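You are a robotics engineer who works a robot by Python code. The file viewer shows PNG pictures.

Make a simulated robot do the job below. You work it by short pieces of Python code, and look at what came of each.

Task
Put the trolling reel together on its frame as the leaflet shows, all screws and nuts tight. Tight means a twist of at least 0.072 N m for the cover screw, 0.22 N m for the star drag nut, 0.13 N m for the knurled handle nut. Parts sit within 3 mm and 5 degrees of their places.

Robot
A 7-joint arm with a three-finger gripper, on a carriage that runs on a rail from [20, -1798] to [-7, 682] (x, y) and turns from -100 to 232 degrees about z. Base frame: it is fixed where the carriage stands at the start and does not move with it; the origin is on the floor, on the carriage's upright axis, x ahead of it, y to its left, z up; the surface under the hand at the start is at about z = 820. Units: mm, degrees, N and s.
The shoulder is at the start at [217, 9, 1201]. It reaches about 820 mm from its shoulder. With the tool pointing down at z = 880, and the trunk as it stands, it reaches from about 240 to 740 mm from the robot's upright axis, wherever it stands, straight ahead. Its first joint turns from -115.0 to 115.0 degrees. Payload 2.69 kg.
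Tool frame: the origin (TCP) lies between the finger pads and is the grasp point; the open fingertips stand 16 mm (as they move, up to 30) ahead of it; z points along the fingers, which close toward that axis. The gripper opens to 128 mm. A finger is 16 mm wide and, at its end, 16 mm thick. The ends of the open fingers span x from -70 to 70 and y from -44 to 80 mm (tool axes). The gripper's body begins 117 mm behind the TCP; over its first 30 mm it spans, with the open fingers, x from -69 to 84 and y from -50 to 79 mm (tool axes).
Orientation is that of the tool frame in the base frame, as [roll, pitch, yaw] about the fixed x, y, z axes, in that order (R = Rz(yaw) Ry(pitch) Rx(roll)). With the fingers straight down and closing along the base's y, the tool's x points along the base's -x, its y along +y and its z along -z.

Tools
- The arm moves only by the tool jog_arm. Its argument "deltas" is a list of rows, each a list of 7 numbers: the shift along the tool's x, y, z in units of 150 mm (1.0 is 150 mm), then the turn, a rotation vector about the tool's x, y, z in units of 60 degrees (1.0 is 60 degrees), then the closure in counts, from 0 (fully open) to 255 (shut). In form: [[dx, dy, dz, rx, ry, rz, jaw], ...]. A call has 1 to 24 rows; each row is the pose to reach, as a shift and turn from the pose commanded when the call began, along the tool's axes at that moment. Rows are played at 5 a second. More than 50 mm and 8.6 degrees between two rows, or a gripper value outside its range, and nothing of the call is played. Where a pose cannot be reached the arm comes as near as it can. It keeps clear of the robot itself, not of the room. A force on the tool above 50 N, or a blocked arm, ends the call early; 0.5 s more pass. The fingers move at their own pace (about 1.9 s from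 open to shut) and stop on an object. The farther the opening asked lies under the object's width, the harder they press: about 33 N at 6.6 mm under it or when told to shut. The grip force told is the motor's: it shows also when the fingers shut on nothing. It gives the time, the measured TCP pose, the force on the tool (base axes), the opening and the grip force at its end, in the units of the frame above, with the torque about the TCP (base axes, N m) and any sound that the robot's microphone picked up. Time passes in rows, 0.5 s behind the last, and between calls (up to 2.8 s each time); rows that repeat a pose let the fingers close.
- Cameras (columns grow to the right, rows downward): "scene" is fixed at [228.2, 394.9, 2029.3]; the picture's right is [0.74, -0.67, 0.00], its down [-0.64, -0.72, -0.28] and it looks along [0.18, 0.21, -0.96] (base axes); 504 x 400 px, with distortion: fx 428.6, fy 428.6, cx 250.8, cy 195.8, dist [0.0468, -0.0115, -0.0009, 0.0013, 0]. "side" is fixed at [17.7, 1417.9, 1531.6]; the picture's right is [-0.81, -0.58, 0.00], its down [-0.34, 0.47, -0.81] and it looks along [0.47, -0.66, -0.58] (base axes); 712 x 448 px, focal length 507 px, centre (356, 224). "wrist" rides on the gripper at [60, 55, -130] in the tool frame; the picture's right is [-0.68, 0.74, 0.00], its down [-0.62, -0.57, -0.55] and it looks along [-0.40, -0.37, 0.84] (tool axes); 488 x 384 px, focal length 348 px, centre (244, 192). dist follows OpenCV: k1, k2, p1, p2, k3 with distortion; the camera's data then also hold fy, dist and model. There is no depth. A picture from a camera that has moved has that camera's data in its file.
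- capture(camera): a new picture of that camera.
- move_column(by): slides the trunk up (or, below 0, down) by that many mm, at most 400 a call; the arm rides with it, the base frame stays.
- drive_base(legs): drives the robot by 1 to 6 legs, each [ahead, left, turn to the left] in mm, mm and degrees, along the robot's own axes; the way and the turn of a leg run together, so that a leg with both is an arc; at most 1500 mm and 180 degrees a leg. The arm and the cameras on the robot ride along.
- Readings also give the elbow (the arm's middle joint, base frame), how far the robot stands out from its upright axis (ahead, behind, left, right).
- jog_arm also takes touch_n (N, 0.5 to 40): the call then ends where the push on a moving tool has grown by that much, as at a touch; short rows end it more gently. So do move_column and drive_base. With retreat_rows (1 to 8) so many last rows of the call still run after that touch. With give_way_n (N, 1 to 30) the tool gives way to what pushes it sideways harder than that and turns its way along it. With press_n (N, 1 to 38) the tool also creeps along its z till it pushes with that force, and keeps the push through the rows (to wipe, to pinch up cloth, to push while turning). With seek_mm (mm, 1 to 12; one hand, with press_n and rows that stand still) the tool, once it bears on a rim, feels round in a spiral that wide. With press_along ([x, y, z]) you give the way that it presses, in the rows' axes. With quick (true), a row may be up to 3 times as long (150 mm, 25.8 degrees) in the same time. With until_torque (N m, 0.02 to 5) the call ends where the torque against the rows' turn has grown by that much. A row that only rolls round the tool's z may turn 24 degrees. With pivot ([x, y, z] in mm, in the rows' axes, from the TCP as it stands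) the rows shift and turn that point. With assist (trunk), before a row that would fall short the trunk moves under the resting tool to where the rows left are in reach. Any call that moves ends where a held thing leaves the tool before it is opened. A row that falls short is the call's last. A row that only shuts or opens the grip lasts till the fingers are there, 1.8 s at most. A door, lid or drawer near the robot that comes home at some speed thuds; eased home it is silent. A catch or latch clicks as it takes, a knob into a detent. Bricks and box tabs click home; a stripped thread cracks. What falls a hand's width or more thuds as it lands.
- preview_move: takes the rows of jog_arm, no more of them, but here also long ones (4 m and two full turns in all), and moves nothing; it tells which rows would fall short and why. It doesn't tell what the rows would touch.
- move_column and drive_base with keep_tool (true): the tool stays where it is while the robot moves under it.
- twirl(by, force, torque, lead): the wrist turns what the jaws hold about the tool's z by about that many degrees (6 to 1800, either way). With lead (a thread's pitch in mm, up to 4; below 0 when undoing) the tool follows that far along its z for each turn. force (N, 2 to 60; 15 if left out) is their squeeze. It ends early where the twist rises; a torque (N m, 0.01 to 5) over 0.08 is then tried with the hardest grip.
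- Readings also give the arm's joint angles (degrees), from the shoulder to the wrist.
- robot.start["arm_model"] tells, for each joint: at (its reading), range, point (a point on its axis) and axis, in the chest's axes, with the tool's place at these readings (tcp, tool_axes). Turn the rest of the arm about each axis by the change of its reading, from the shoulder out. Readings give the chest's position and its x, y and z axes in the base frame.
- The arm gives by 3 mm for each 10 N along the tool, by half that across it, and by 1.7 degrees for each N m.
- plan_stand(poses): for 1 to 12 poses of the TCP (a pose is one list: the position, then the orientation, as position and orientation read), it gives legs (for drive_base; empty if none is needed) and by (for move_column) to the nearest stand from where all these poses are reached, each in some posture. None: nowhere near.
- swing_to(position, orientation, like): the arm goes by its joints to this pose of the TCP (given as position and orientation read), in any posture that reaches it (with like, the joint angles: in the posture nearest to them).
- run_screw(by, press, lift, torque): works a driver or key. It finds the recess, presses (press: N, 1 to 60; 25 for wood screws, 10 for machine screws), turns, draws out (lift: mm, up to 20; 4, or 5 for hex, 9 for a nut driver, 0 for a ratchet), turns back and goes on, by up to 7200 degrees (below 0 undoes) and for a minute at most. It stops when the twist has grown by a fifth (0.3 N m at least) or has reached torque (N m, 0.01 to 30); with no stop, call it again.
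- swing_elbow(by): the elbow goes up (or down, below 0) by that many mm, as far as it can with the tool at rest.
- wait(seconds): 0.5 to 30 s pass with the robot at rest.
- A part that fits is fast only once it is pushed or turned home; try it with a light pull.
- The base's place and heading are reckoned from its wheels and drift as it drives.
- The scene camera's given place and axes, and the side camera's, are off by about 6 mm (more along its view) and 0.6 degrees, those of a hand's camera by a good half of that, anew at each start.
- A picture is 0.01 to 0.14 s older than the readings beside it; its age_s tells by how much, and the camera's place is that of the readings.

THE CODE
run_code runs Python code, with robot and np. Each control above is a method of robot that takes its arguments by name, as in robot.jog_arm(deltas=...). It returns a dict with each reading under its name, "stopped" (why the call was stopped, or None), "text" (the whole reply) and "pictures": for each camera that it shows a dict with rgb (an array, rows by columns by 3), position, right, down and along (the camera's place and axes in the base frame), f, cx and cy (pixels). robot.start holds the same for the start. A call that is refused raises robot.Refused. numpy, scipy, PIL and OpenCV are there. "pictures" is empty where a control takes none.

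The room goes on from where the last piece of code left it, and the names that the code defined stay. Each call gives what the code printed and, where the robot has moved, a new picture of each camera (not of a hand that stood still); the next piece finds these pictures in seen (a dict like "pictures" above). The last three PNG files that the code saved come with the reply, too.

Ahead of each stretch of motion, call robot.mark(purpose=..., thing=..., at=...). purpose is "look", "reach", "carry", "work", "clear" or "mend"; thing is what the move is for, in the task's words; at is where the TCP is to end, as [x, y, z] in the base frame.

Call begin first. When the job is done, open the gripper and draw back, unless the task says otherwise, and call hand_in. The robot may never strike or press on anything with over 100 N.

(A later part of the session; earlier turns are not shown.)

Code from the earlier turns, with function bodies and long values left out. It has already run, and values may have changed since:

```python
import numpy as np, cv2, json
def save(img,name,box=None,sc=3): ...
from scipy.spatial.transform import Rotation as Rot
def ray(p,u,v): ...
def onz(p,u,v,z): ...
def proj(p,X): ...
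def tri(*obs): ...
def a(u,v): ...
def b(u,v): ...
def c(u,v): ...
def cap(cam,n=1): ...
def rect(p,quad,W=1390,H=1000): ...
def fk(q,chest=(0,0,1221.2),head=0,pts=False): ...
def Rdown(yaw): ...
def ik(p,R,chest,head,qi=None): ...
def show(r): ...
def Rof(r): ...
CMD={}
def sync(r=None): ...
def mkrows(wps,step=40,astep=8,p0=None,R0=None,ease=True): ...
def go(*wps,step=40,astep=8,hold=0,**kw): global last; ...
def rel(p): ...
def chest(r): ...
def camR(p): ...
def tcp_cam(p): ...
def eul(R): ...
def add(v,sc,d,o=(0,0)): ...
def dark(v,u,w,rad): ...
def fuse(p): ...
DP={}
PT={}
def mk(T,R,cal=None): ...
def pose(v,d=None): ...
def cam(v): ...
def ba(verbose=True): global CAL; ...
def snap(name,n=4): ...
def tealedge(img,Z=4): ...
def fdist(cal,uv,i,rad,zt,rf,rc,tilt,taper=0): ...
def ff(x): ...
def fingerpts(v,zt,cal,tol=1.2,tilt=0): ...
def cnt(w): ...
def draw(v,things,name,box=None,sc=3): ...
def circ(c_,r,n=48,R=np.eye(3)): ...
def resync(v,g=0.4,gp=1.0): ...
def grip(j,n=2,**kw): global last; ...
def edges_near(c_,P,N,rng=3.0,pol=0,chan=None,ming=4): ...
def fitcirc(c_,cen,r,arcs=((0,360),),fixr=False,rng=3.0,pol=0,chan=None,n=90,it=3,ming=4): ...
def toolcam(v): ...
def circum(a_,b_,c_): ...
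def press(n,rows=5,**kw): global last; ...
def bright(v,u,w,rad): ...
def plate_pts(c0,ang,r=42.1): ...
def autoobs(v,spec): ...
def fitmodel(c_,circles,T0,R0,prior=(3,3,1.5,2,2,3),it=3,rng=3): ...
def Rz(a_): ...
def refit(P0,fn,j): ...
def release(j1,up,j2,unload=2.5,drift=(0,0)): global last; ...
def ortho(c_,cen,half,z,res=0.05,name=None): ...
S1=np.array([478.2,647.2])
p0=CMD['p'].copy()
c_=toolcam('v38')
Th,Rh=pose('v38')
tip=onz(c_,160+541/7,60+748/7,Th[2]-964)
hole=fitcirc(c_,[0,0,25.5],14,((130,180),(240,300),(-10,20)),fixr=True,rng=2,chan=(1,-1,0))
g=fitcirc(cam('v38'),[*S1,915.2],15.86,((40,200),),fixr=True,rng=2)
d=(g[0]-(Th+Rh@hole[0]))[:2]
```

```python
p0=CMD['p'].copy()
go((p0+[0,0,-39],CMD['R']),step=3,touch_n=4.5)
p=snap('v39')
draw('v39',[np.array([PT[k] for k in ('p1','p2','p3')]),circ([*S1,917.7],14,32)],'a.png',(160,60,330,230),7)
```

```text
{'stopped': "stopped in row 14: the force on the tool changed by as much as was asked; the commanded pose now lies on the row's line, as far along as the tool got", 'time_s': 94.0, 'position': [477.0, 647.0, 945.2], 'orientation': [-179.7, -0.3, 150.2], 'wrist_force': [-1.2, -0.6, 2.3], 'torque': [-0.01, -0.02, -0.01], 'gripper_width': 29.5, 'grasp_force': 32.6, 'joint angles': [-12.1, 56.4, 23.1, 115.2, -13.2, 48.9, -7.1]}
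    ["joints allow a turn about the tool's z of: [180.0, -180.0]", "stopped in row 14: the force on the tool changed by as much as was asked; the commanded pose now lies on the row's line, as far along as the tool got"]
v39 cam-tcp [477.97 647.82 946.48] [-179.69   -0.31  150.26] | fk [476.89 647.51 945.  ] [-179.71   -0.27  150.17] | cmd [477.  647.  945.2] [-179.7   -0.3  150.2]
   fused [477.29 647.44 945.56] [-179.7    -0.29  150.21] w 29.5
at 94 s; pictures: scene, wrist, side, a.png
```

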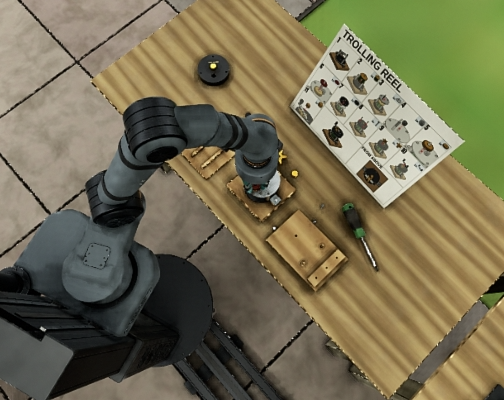

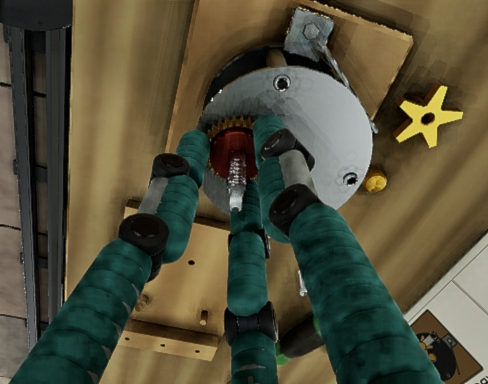

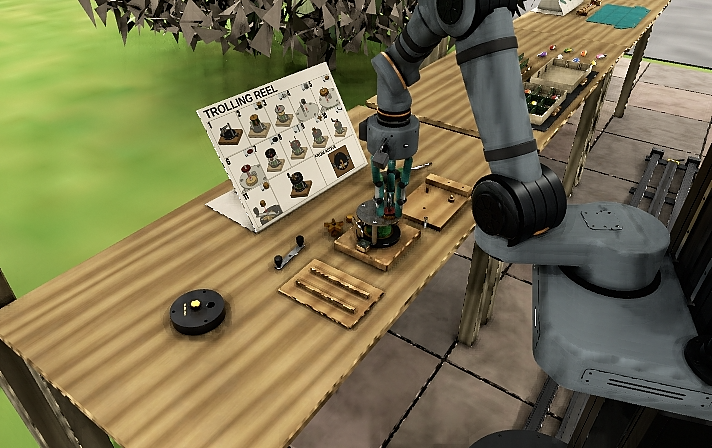

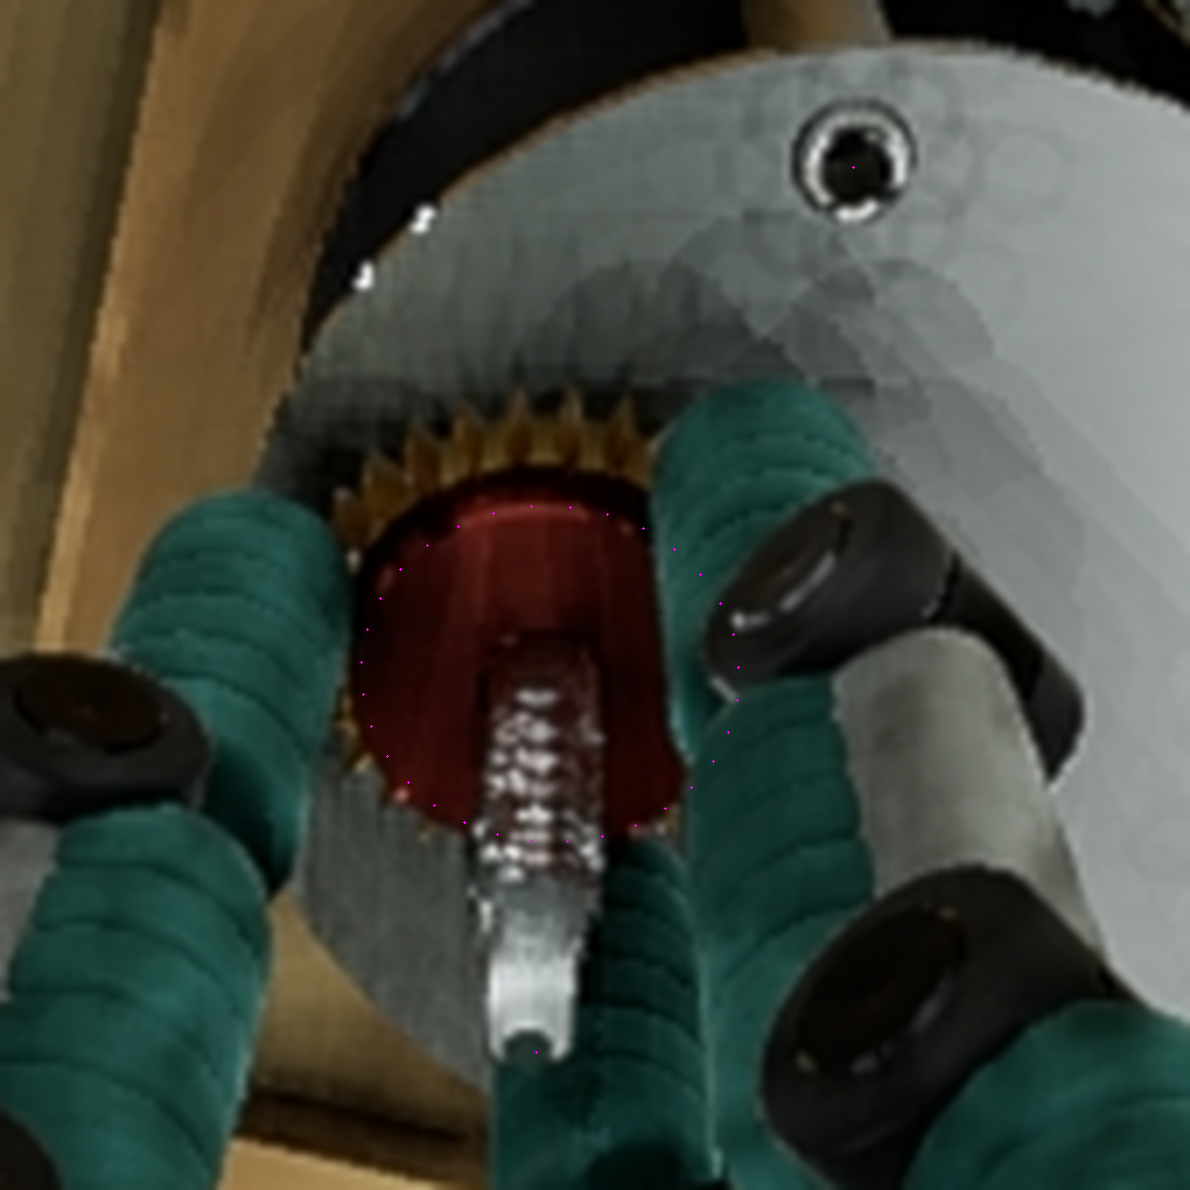

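```python
robot.mark(purpose='clear',thing='drag washer',at=[478,647.3,1003])
release(182,60,150,unload=1)
p=snap('v40'); CMD['p']=p['F'][0].copy()
print([fitcirc(cam('v40'),[*S1,z],14,((130,250),(290,440)),rng=2,chan=(1,-1.3,0)) for z in (917,919)], fitcirc(cam('v40'),[*S1,915.2],15.86,((60,200),),fixr=True,rng=2))
draw('v40',[np.array([PT[k] for k in ('p1','p2','p3')]),circ([*S1,917.7],14,32)],'a.png',(160,20,380,220),6)
K0=np.array([657.8,1036.1]); rad=np.array([K0[0]-49,K0[1]-699,0]); rad/=np.linalg.norm(rad)
def lean(yaw,deg,d=rad): return Rot.from_rotvec(np.cross(d,[0,0,1])*np.radians(deg)).as_matrix()@Rdown(yaw)
print(lean(180,3)[:,2])
for L in (0,2,3,4):
    rows=mkrows([([560,850,990],lean(170,L/2),50),([*K0,900],lean(180,L),20),([*K0,851],lean(180,L),20)])
    print(L,robot.preview_move(deltas=rows)['text'][:400])
```

```text
{'stopped': None, 'time_s': 96.2, 'position': [477.7, 646.7, 1004.6], 'orientation': [-179.7, -0.1, 150.2], 'wrist_force': [0.1, -0.2, -0.1], 'torque': [0.02, 0.01, -0.02], 'gripper_width': 52.6, 'grasp_force': 0.0, 'joint angles': [-9.5, 53.1, 15.4, 110.6, -17.4, 63.3, -10.9]}
    ["joints allow a turn about the tool's z of: [190.0, -170.0]"]
v40 cam-tcp [ 478.53  646.96 1003.35] [-179.66   -0.07  150.43] | fk [ 477.46  647.47 1004.33] [-179.78   -0.02  150.21] | cmd [ 477.7  646.7 1004.6] [-179.7   -0.1  150.2]
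   fused [ 477.89  647.05 1004.1 ] [-179.71   -0.06  150.28] w 52.6
[(array([478.49, 647.59, 917.  ]), 14.97, 0.25, 65), (array([478.05, 647.6 , 919.  ]), 14.19, 0.24, 57)] (array([479.94, 646.23, 915.2 ]), 15.86, 0.14, 24)
[ 0.04578564  0.02535207 -0.99862953]
0 would fall short: row 12, 13, 14 (row 12: the arm is stretched; short by 15.0 mm and 1.0 degrees; no clear posture reaches the last pose from here; it does with the tool turned by [11.0, -11.0, 0.0] degrees about the base axes; with assist the robot looks for a place from which the rows are in reach)
2 would fall short: row 13, 14 (row 13: the arm is stretched; short by 23.0 mm and 0.0 degrees; no clear posture reaches the last pose from here; it does with the tool turned by [15.0, 0.0, 0.0] degrees about the base axes; with assist the robot looks for a place from which the rows are in reach)
3 every row is in reach
4 every row is in reach
at 96 s; pictures: scene, wrist, side, a.png
```

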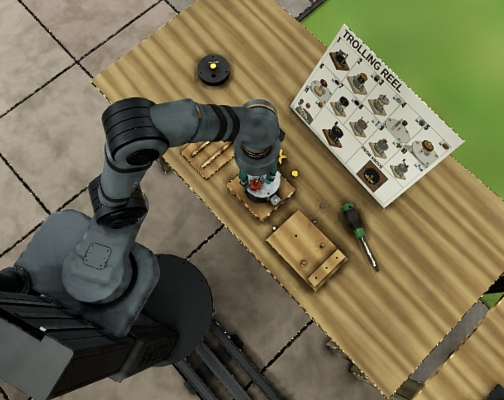

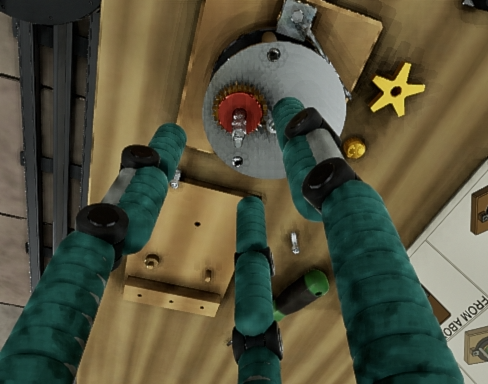

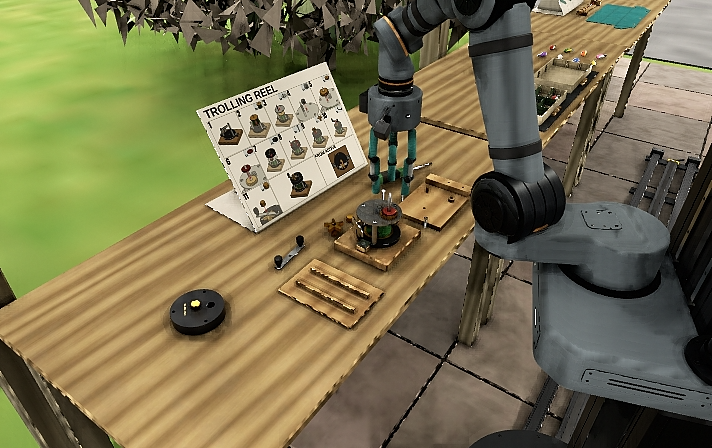

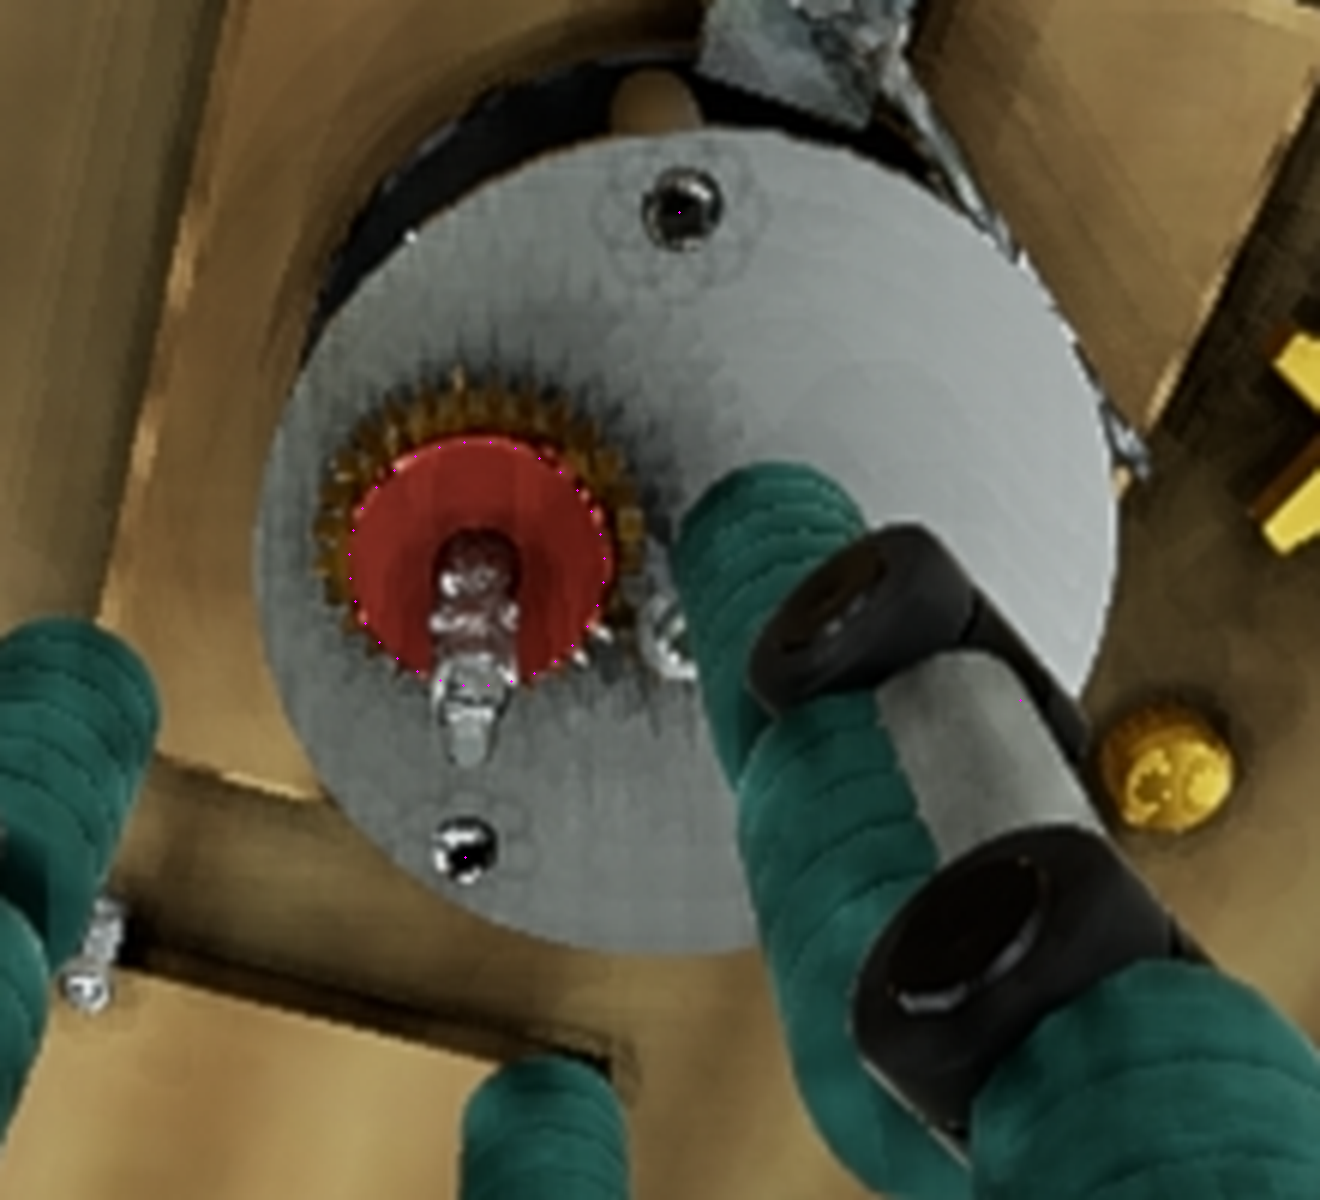

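```python
robot.mark(purpose='reach',thing='cover',at=[656.5,1035.3,851])
RL=lean(180,4)
go(([510,720,1003],lean(156,0.7),120),([630,990,935],lean(177,3.6),25),([*(K0-rad[:2]*4),895],RL,20))
p=snap('v41')
draw('v41',[circ([*K0,842.5],49),circ([*K0,853],7,12),[[640.8,1015.7,842.5]]],'a.png',(110,0,380,240),5)
```

```text
{'stopped': None, 'time_s': 99.4, 'position': [655.9, 1033.8, 896.7], 'orientation': [178.0, 3.0, 179.7], 'wrist_force': [-0.1, 0.5, -0.7], 'torque': [0.02, 0.0, 0.0], 'gripper_width': 117.5, 'grasp_force': 0.0, 'joint angles': [-12.4, 4.5, 70.8, 30.5, -26.0, 89.4, 1.6]}
    ["joints allow a turn about the tool's z of: [180.0, -170.0]"]
v41 cam-tcp [ 656.64 1034.5   896.45] [177.97   3.08 179.71] | fk [ 655.52 1034.4   896.06] [178.     3.08 179.72] | cmd [ 654.3  1034.16  895.  ] [178.06   3.5  179.94]
   fused [ 656.02 1034.23  896.4 ] [177.99   3.05 179.71] w 117.5
at 99 s; pictures: scene, wrist, side, a.png
```

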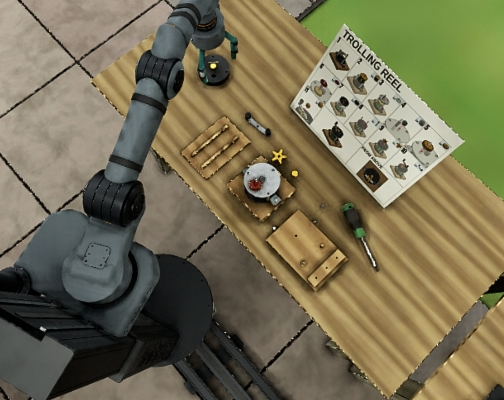

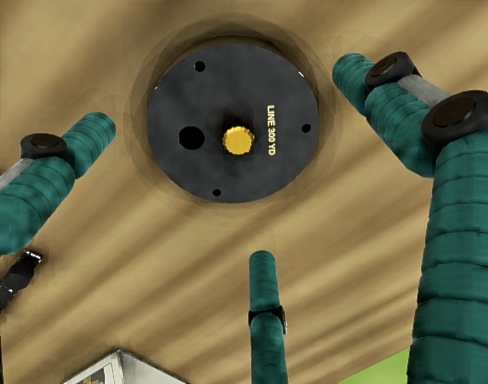

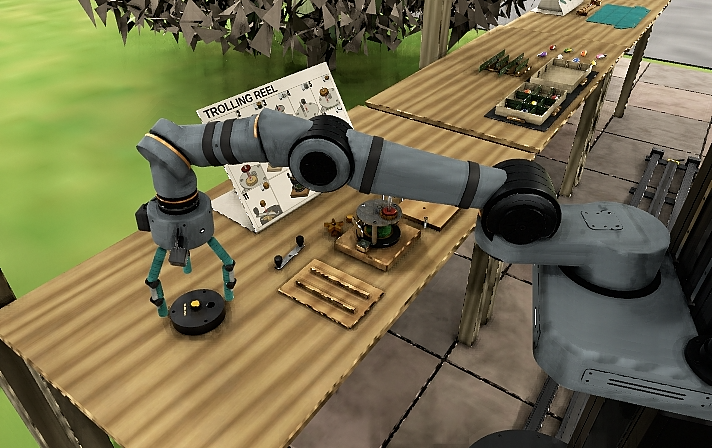

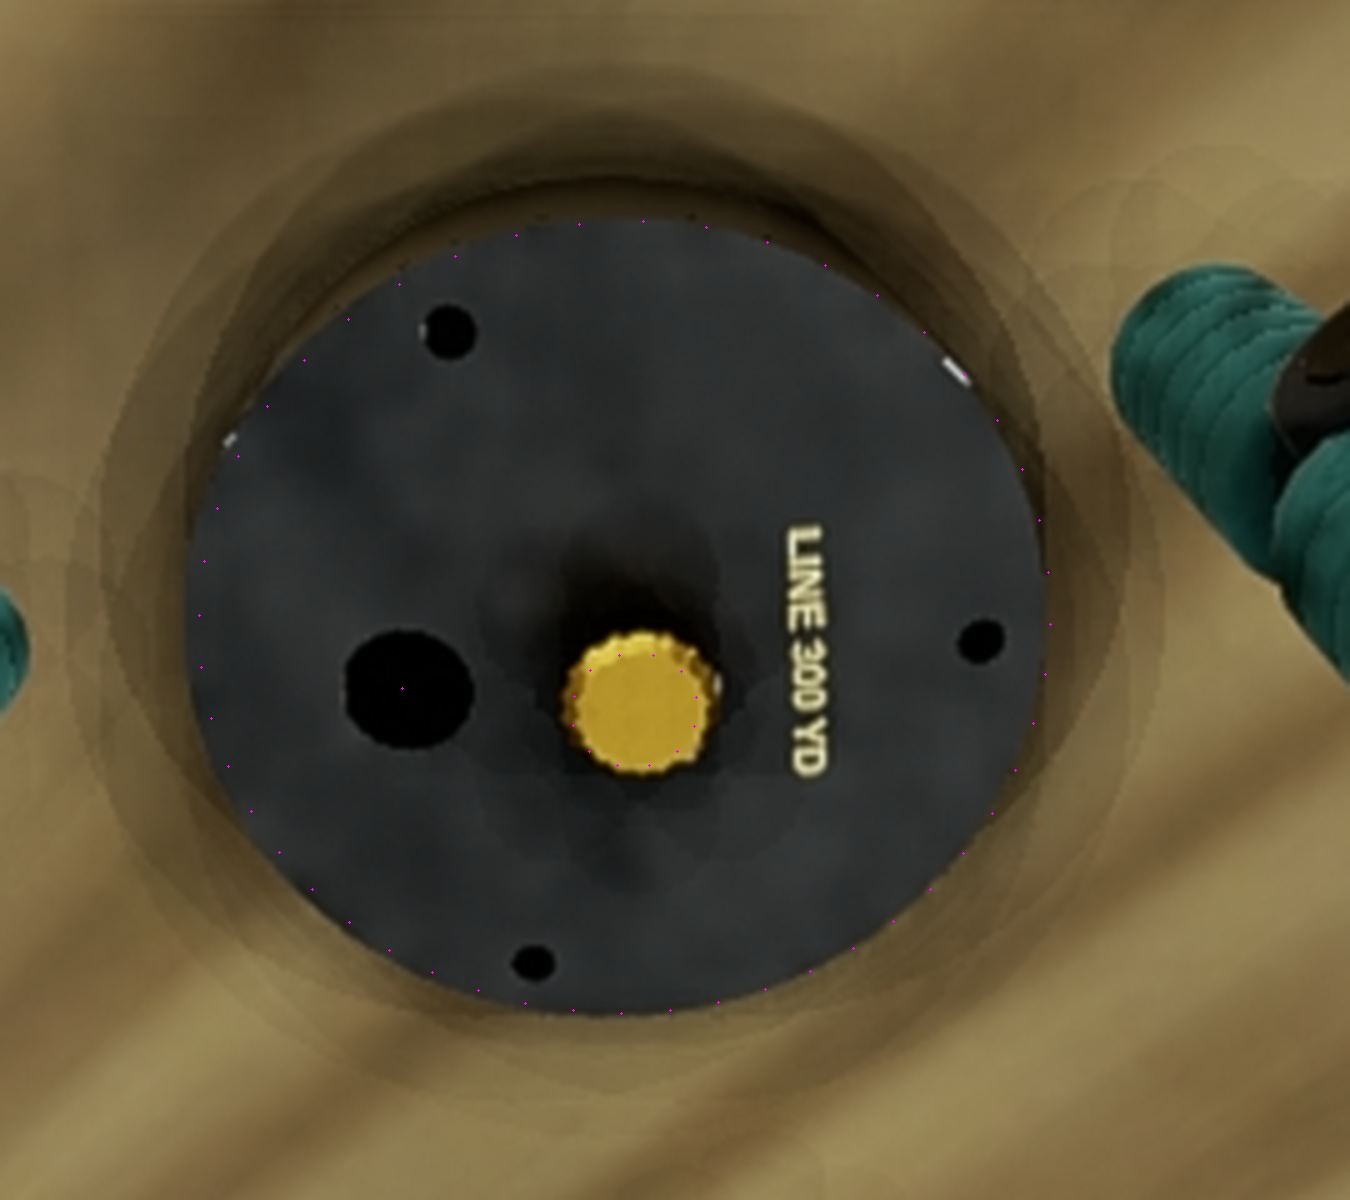

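```python
c_=cam('v41')
H=[dark('v41',110+u/5,w/5,r_) for u,w,r_ in ((981,641,8),(449,332,9),(534,963,8),(408,690,18))]
for z in (841,842,843):
    X=np.array([onz(c_,u,w,z) for u,w in H]); cc,rr=circum(*X[:3,:2]); d=X[:,:2]-cc
    print(z,cc.round(2),round(rr,2),np.linalg.norm(d,axis=1).round(2),np.degrees(np.arctan2(d[:,1],d[:,0])).round(2))
print(fitcirc(c_,[*cc,842],49.5), [fitcirc(c_,[*x[:2],842],r_,rng=2,pol=1)[:2] for x,r_ in zip(X,(2.8,2.8,2.8,7.3))])
```

```text
841 [ 657.6 1034.7] 42.47 [42.47 42.47 42.47 24.85] [  50.85  160.82  -59.13 -129.23]
842 [ 657.24 1035.  ] 42.25 [42.25 42.25 42.25 24.71] [  50.85  160.82  -59.13 -129.23]
843 [ 656.88 1035.29] 42.02 [42.02 42.02 42.02 24.58] [  50.85  160.82  -59.13 -129.23]
(array([ 657.19, 1035.02,  842.  ]), 49.7, 0.11, 87) [(array([ 683.95, 1067.76,  842.  ]), 2.75), (array([ 617.32, 1048.82,  842.  ]), 2.72), (array([678.92, 998.74, 842.  ]), 2.74), (array([ 641.63, 1015.69,  842.  ]), 7.59)]
at 99 s; pictures: none, as the robot has not moved
```

```python
K0=np.array([657.1,1035.1])
CMD['p']=CMD['p']+0.5*(pose('v41')[0]-CMD['p'])
go(([*(K0-rad[:2]*1.2),852.3],RL,36),step=12)
p=snap('v42')
grip(255,2)
p=snap('v43')
CH=plate_pts(np.zeros(3),0)
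COV=[((0,0,0),49.65,((-180,180),),100),((-24.65,0,0),7.57,((0,360),),30,1)]+[(CH[i],2.74,((0,360),),14,1) for i in (1,2,3)]
for v in ('v42','v43'):
    T,R=fitmodel(cam(v),COV,np.array([*K0,842.5]),Rz(50.85),rng=3); print(v,T,eul(R))
draw('v43',[circ(T+R@np.array(cc[0]),cc[1],cc[3],R) for cc in COV],'a.png',(100,20,380,280),4.5)
```

```text
{'stopped': None, 'time_s': 100.8, 'position': [656.3, 1033.5, 853.7], 'orientation': [178.1, 3.4, 179.6], 'wrist_force': [-0.6, 0.5, 0.4], 'torque': [-0.04, -0.03, -0.03], 'gripper_width': 110.6, 'grasp_force': 0.0, 'joint angles': [-14.2, 6.7, 73.5, 34.9, -22.6, 79.9, 4.8]}
    ["joints allow a turn about the tool's z of: [180.0, -180.0]"]
v42 cam-tcp [ 657.46 1033.85  851.92] [178.13   3.44 179.73] | fk [ 656.02 1034.92  853.77] [178.02   3.53 179.75] | cmd [ 656.05 1034.52  852.3 ] [178.06   3.5  179.94]
   fused [ 656.6  1034.09  853.13] [178.08   3.46 179.69] w 110.6
{'stopped': None, 'time_s': 102.0, 'position': [656.3, 1033.1, 853.5], 'orientation': [178.1, 3.4, 179.6], 'wrist_force': [0.5, 0.5, 0.0], 'torque': [-0.01, 0.01, -0.01], 'gripper_width': 99.6, 'grasp_force': 31.7, 'joint angles': [-14.2, 6.8, 73.4, 35.1, -22.6, 79.9, 4.7]}
    ['mean force: [0.09, -0.01, 0.24]', "joints allow a turn about the tool's z of: [180.0, -180.0]"]
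v43 cam-tcp [ 657.08 1033.2   854.26] [178.16   3.54 179.84] | fk [ 655.59 1033.69  853.83] [178.07   3.44 179.75] | cmd [ 656.05 1034.52  852.3 ] [178.06   3.5  179.94]
   fused [ 656.32 1033.33  853.87] [178.11   3.46 179.73] w 99.6
  fit [ 0.22  0.57 -0.7   0.05 -0.01  0.09] sd [0.05 0.05 0.11 0.11 0.13 0.08] med 0.14
v42 [ 657.32378895 1035.66964939  841.79913298] [ 0.03 -0.05 50.94]
  fit [ 0.13 -0.74 -0.67  0.    0.08  0.04] sd [0.06 0.06 0.14 0.12 0.14 0.08] med 0.24
v43 [ 657.22973646 1034.36303005  841.825082  ] [ 0.06  0.05 50.89]
at 102 s; pictures: scene, wrist, side, a.png
```

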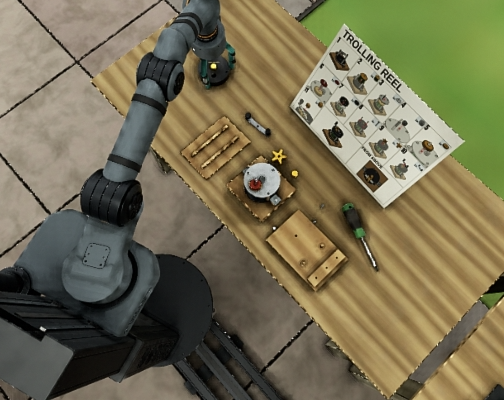

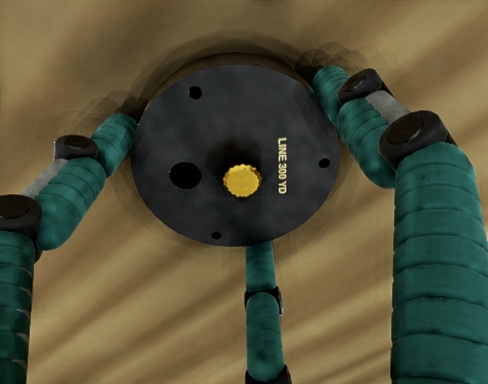

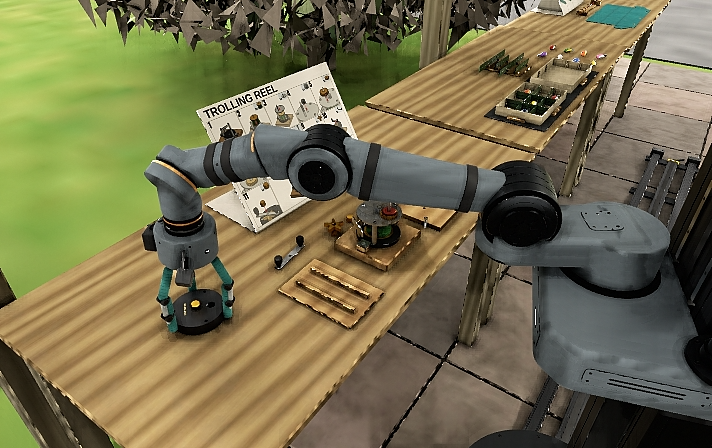

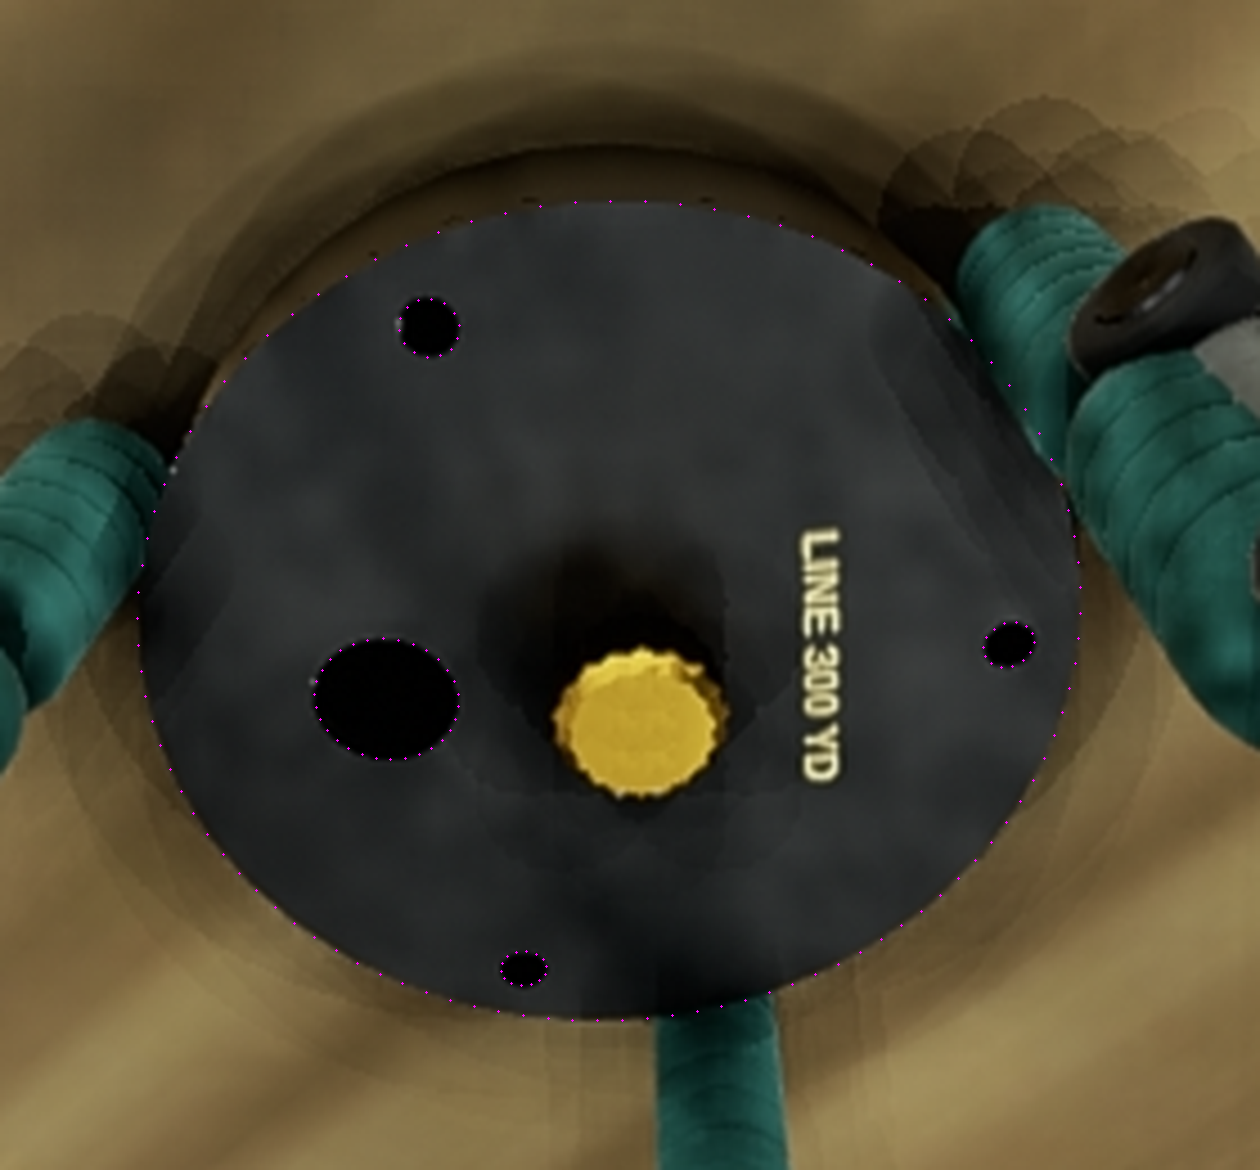

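```python
Th,Rh=pose('v43'); KH=(Rh.T@(T-Th),Rh.T@R)
def toolfor(H,T,R):
    Rt=R@H[1].T; return np.array(T,float)-Rt@H[0],Rt
C0=np.array([502.9,647.2]); FY=0.75
robot.mark(purpose='carry',thing='cover',at=[*map(float,toolfor(KH,[*C0,928.6],Rz(FY))[0].round(1))])
CMD['p']=CMD['p']+0.5*(Th-CMD['p'])
w=[toolfor(KH,[654,1032,870],Rz(50.9)),toolfor(KH,[610,950,940],Rz(40)),toolfor(KH,[520,720,1000],Rz(8)),toolfor(KH,[*C0,997],Rz(FY))]
go(*w,step=35)
p=snap('v44')
Th,Rh=pose('v44'); T,R=fitmodel(cam('v44'),COV,Th+Rh@KH[0],Rh@KH[1]); print(T,eul(R))
draw('v44',[circ(T+R@np.array(cc[0]),cc[1],cc[3],R) for cc in COV],'a.png',sc=3)
```

```text
{'stopped': None, 'time_s': 105.5, 'position': [502.0, 647.6, 1007.7], 'orientation': [178.1, 3.3, 129.4], 'wrist_force': [0.1, 0.1, 0.1], 'torque': [0.01, -0.01, -0.03], 'gripper_width': 99.6, 'grasp_force': 31.3, 'joint angles': [-14.7, 58.4, 17.8, 106.6, -16.0, 60.6, 10.3]}
    ["joints allow a turn about the tool's z of: [170.0, -200.0]"]
v44 cam-tcp [ 502.24  646.75 1007.15] [178.17   3.45 129.51] | fk [ 500.58  648.84 1006.99] [178.09   3.28 129.37] | cmd [ 501.52  647.25 1009.04] [178.11   3.54 129.59]
   fused [ 501.61  647.73 1007.28] [178.12   3.34 129.43] w 99.6
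  fit [-0.   -0.21 -0.33 -0.06  0.1   0.06] sd [0.04 0.06 0.11 0.13 0.12 0.09] med 0.13
[502.96305917 647.5005786  994.9108998 ] [0.09 0.22 0.64]
at 105 s; pictures: scene, wrist, side, a.png
```

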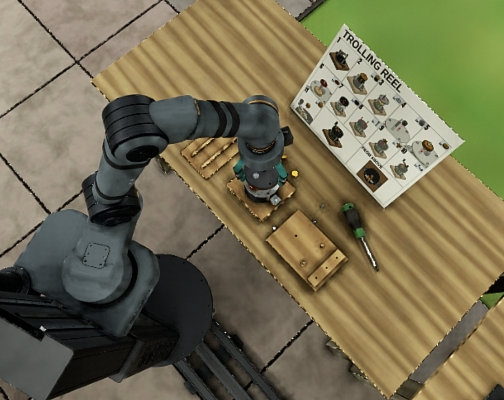

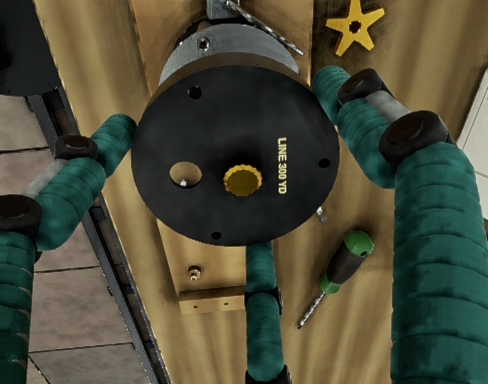

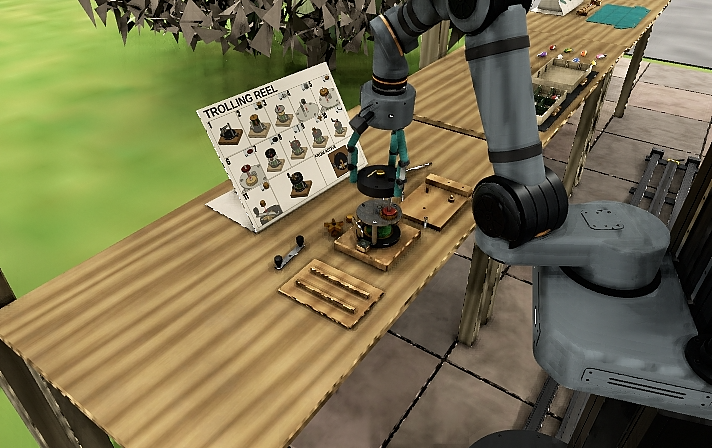

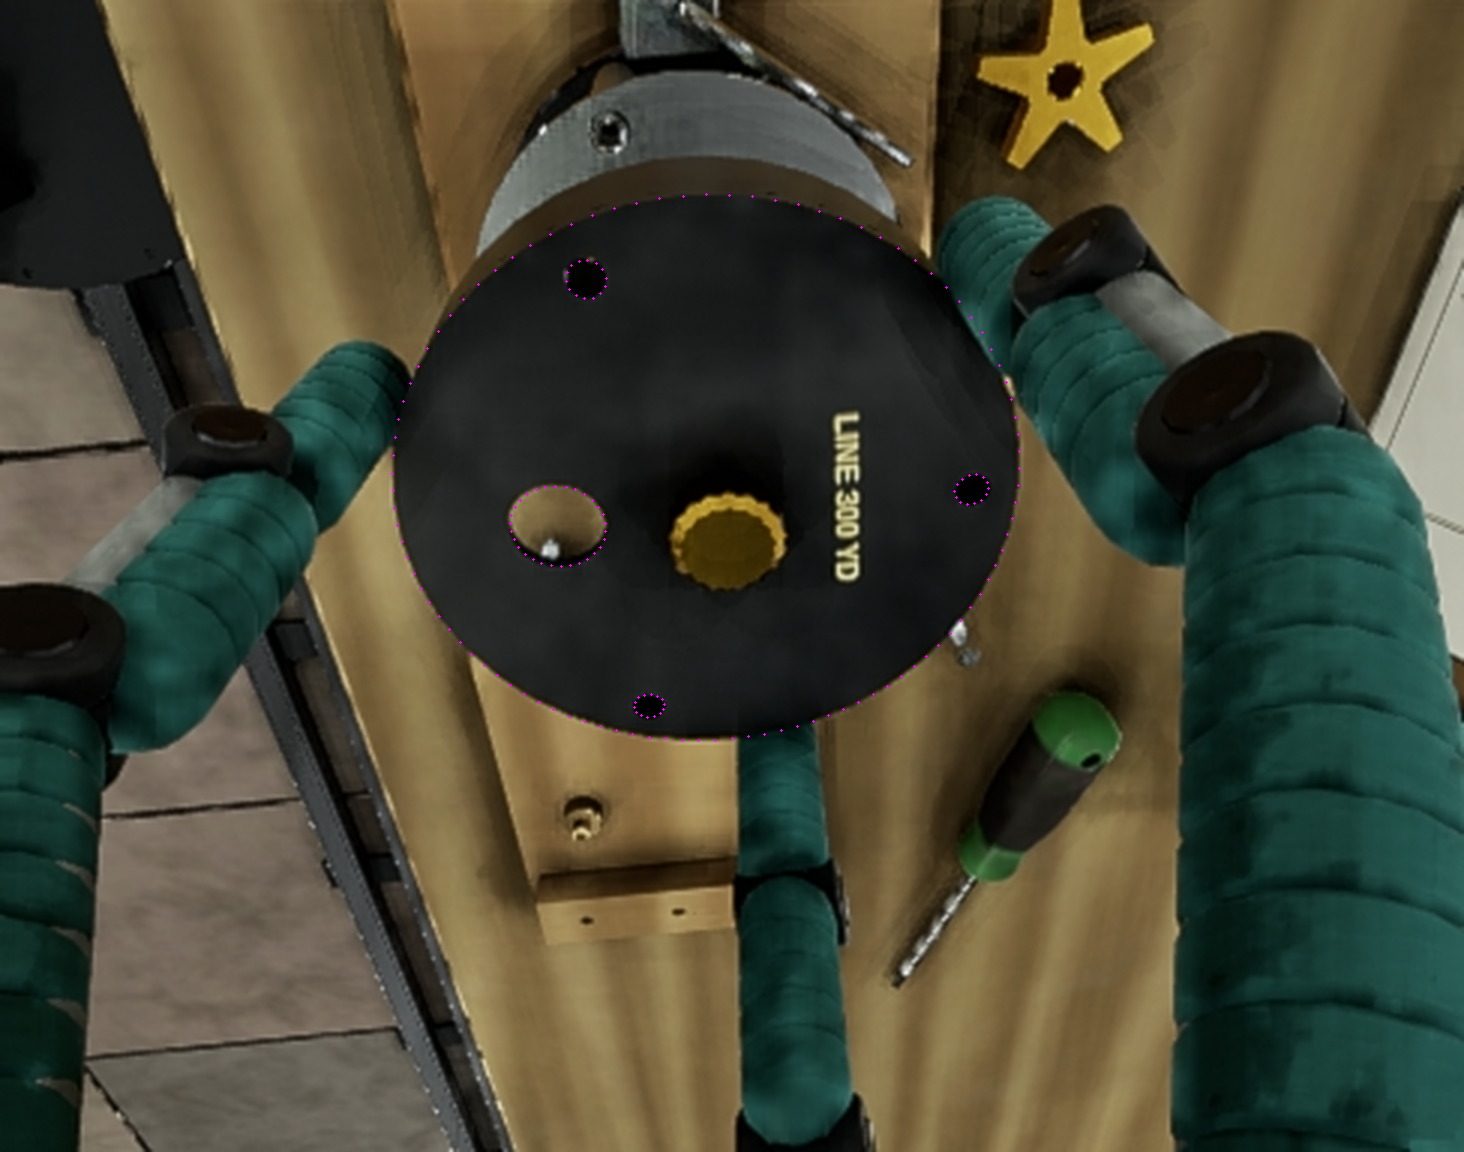

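```python
KH=(Rh.T@(T-Th),Rh.T@R)
autoobs('v44',{'p3':4.5,'star':9,'h1':4,'h2':4})
p0=CMD['p'].copy()
go((p0+[0,0,-48],CMD['R']),step=10,touch_n=6)
p=snap('v45'); autoobs('v45',{'star':10,'h1':4,'h2':4}); ba(False)
for v in ('v44','v45'):
    Th,Rh=pose(v); T,R=fitmodel(cam(v),COV,Th+Rh@KH[0],Rh@KH[1]); print(v,T,eul(R))
print({k:PT[k].round(2) for k in ('p1','p2','p3')})
draw('v45',[circ([*C0,907.3],49.4,90),PT['p3'],PT['star'],np.array([[*S1,z] for z in range(947,965,4)])],'a.png',(100,0,400,280),4.5)
```

```text
p3 0.82 -1.29; star 0.52 -0.52; h1 -0.2 -0.15; h2 -0.14 -0.11; 
{'stopped': None, 'time_s': 107.9, 'position': [501.2, 648.3, 959.4], 'orientation': [178.1, 3.3, 129.4], 'wrist_force': [-1.1, -0.8, -0.8], 'torque': [0.05, 0.02, -0.03], 'gripper_width': 99.6, 'grasp_force': 31.2, 'joint angles': [-16.7, 60.8, 23.3, 110.8, -12.5, 49.0, 13.3]}
    ["joints allow a turn about the tool's z of: [160.0, -200.0]"]
v45 cam-tcp [502.22 649.38 959.63] [178.1    3.31 129.47] | fk [499.99 649.2  959.89] [178.1    3.32 129.35] | cmd [501.52 647.25 961.04] [178.11   3.54 129.59]
   fused [501.14 648.96 959.64] [178.1    3.31 129.41] w 99.6
star 0.85 -1.8; h1 -0.14 -1.49; h2 -0.16 -1.36; 
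CAL [-1.01  4.8  -2.67 -0.22 -0.07 -0.04] sd [0.29 0.25 1.21 0.07 0.05 0.04]
  fit [-0.   -0.06 -0.09 -0.01 -0.01  0.  ] sd [0.04 0.06 0.11 0.13 0.12 0.09] med 0.13
v44 [502.66068333 647.02573478 994.77702207] [0.11 0.21 0.69]
  fit [-0.02 -0.06 -0.13 -0.1  -0.04 -0.05] sd [0.04 0.06 0.12 0.13 0.12 0.08] med 0.14
v45 [502.24388456 647.90624586 947.45129562] [-0.06  0.21  0.59]
{'p1': array([545.68, 647.63, 907.91]), 'p2': array([489.13, 606.99, 907.54]), 'p3': array([487.94, 687.21, 907.93])}
at 108 s; pictures: scene, wrist, side, a.png
```

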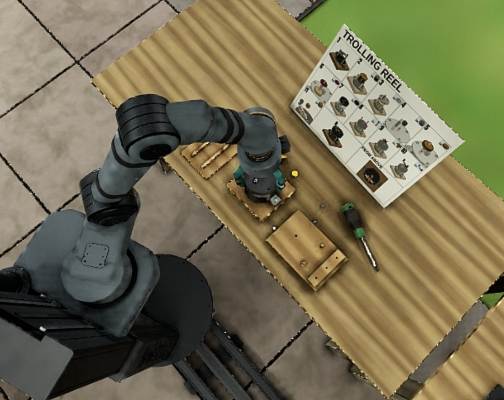

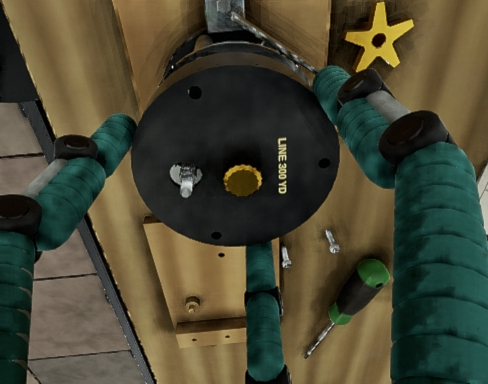

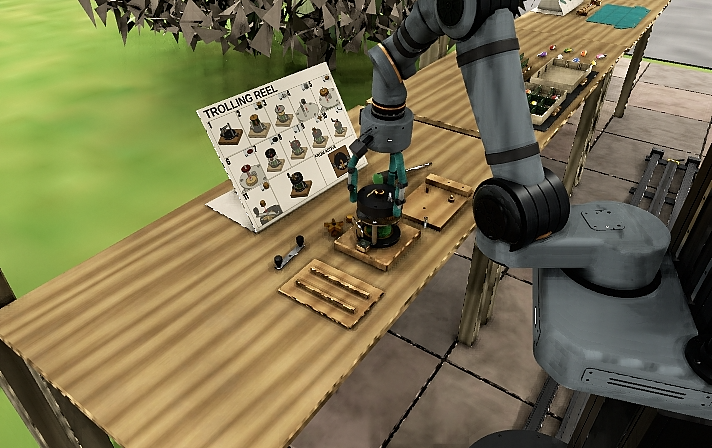

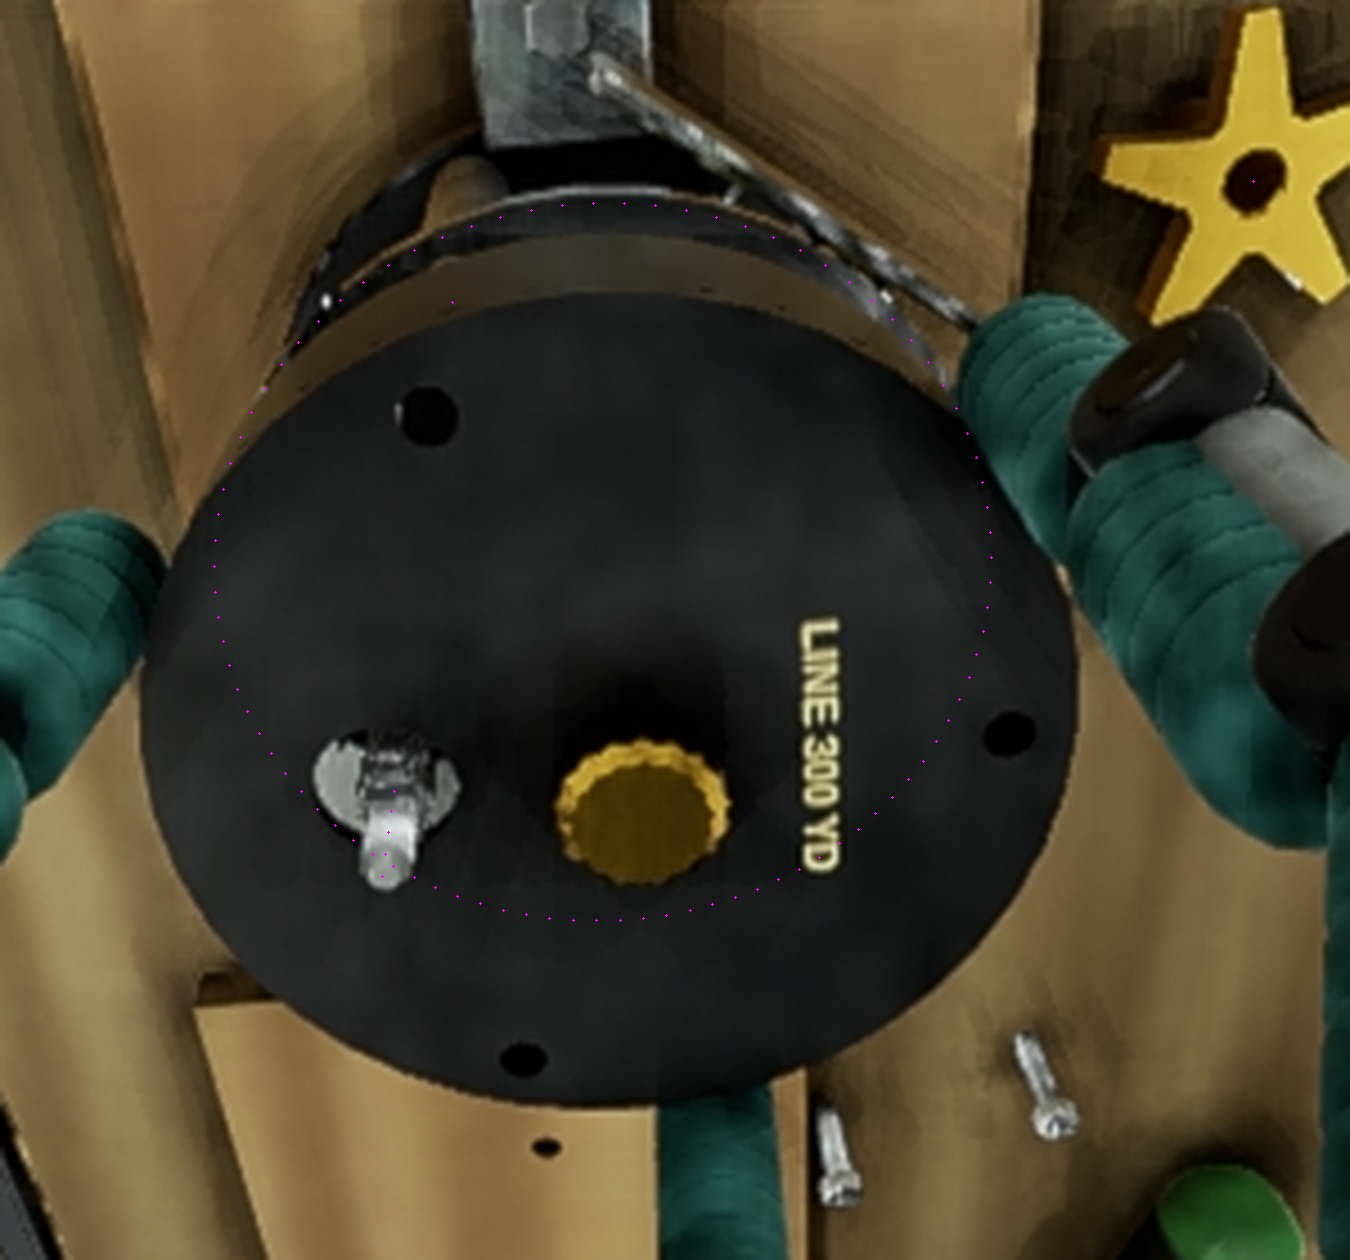

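```python
for v,arc in (('v40',(30,200)),('v44',(40,150)),('v45',(60,125))):
    print(v,DP.get(v,np.zeros(6)).round(2),fitcirc(cam(v),[*C0,907.3],49.4,(arc,),fixr=True,rng=5 if v=='v45' else 3), fitcirc(cam(v),[*C0,904.3],49.4,(arc,),fixr=True,rng=3))
draw('v45',[circ([*C0,907.3],49.4,180),circ([*C0,904.3],49.4,90),circ([502.24,647.9,926.2],49.65,180)],'a.png',(150,15,330,100),8)
draw('v44',[circ([*C0,907.3],49.4,180),circ([*C0,904.3],49.4,90),circ([*PT['p3'][:2],907.3],4.2,20)],'b.png',(150,5,330,90),8)
```

```text
v40 [0. 0. 0. 0. 0. 0.] (array([502.64, 648.31, 907.3 ]), 49.4, 0.18, 41) (array([502.92, 648.02, 904.3 ]), 49.4, 0.22, 40)
v44 [-0.3  -0.42 -0.04  0.03 -0.    0.04] (array([503.1, 648.8, 907.3]), 49.4, 0.11, 27) (array([503.06, 648.43, 904.3 ]), 49.4, 0.09, 27)
v45 [-0.22 -0.76  0.31 -0.09  0.02  0.02] (array([503.52, 648.97, 907.3 ]), 49.4, 0.16, 16) (array([503.44, 648.42, 904.3 ]), 49.4, 0.14, 14)
at 108 s; pictures: a.png, b.png
```

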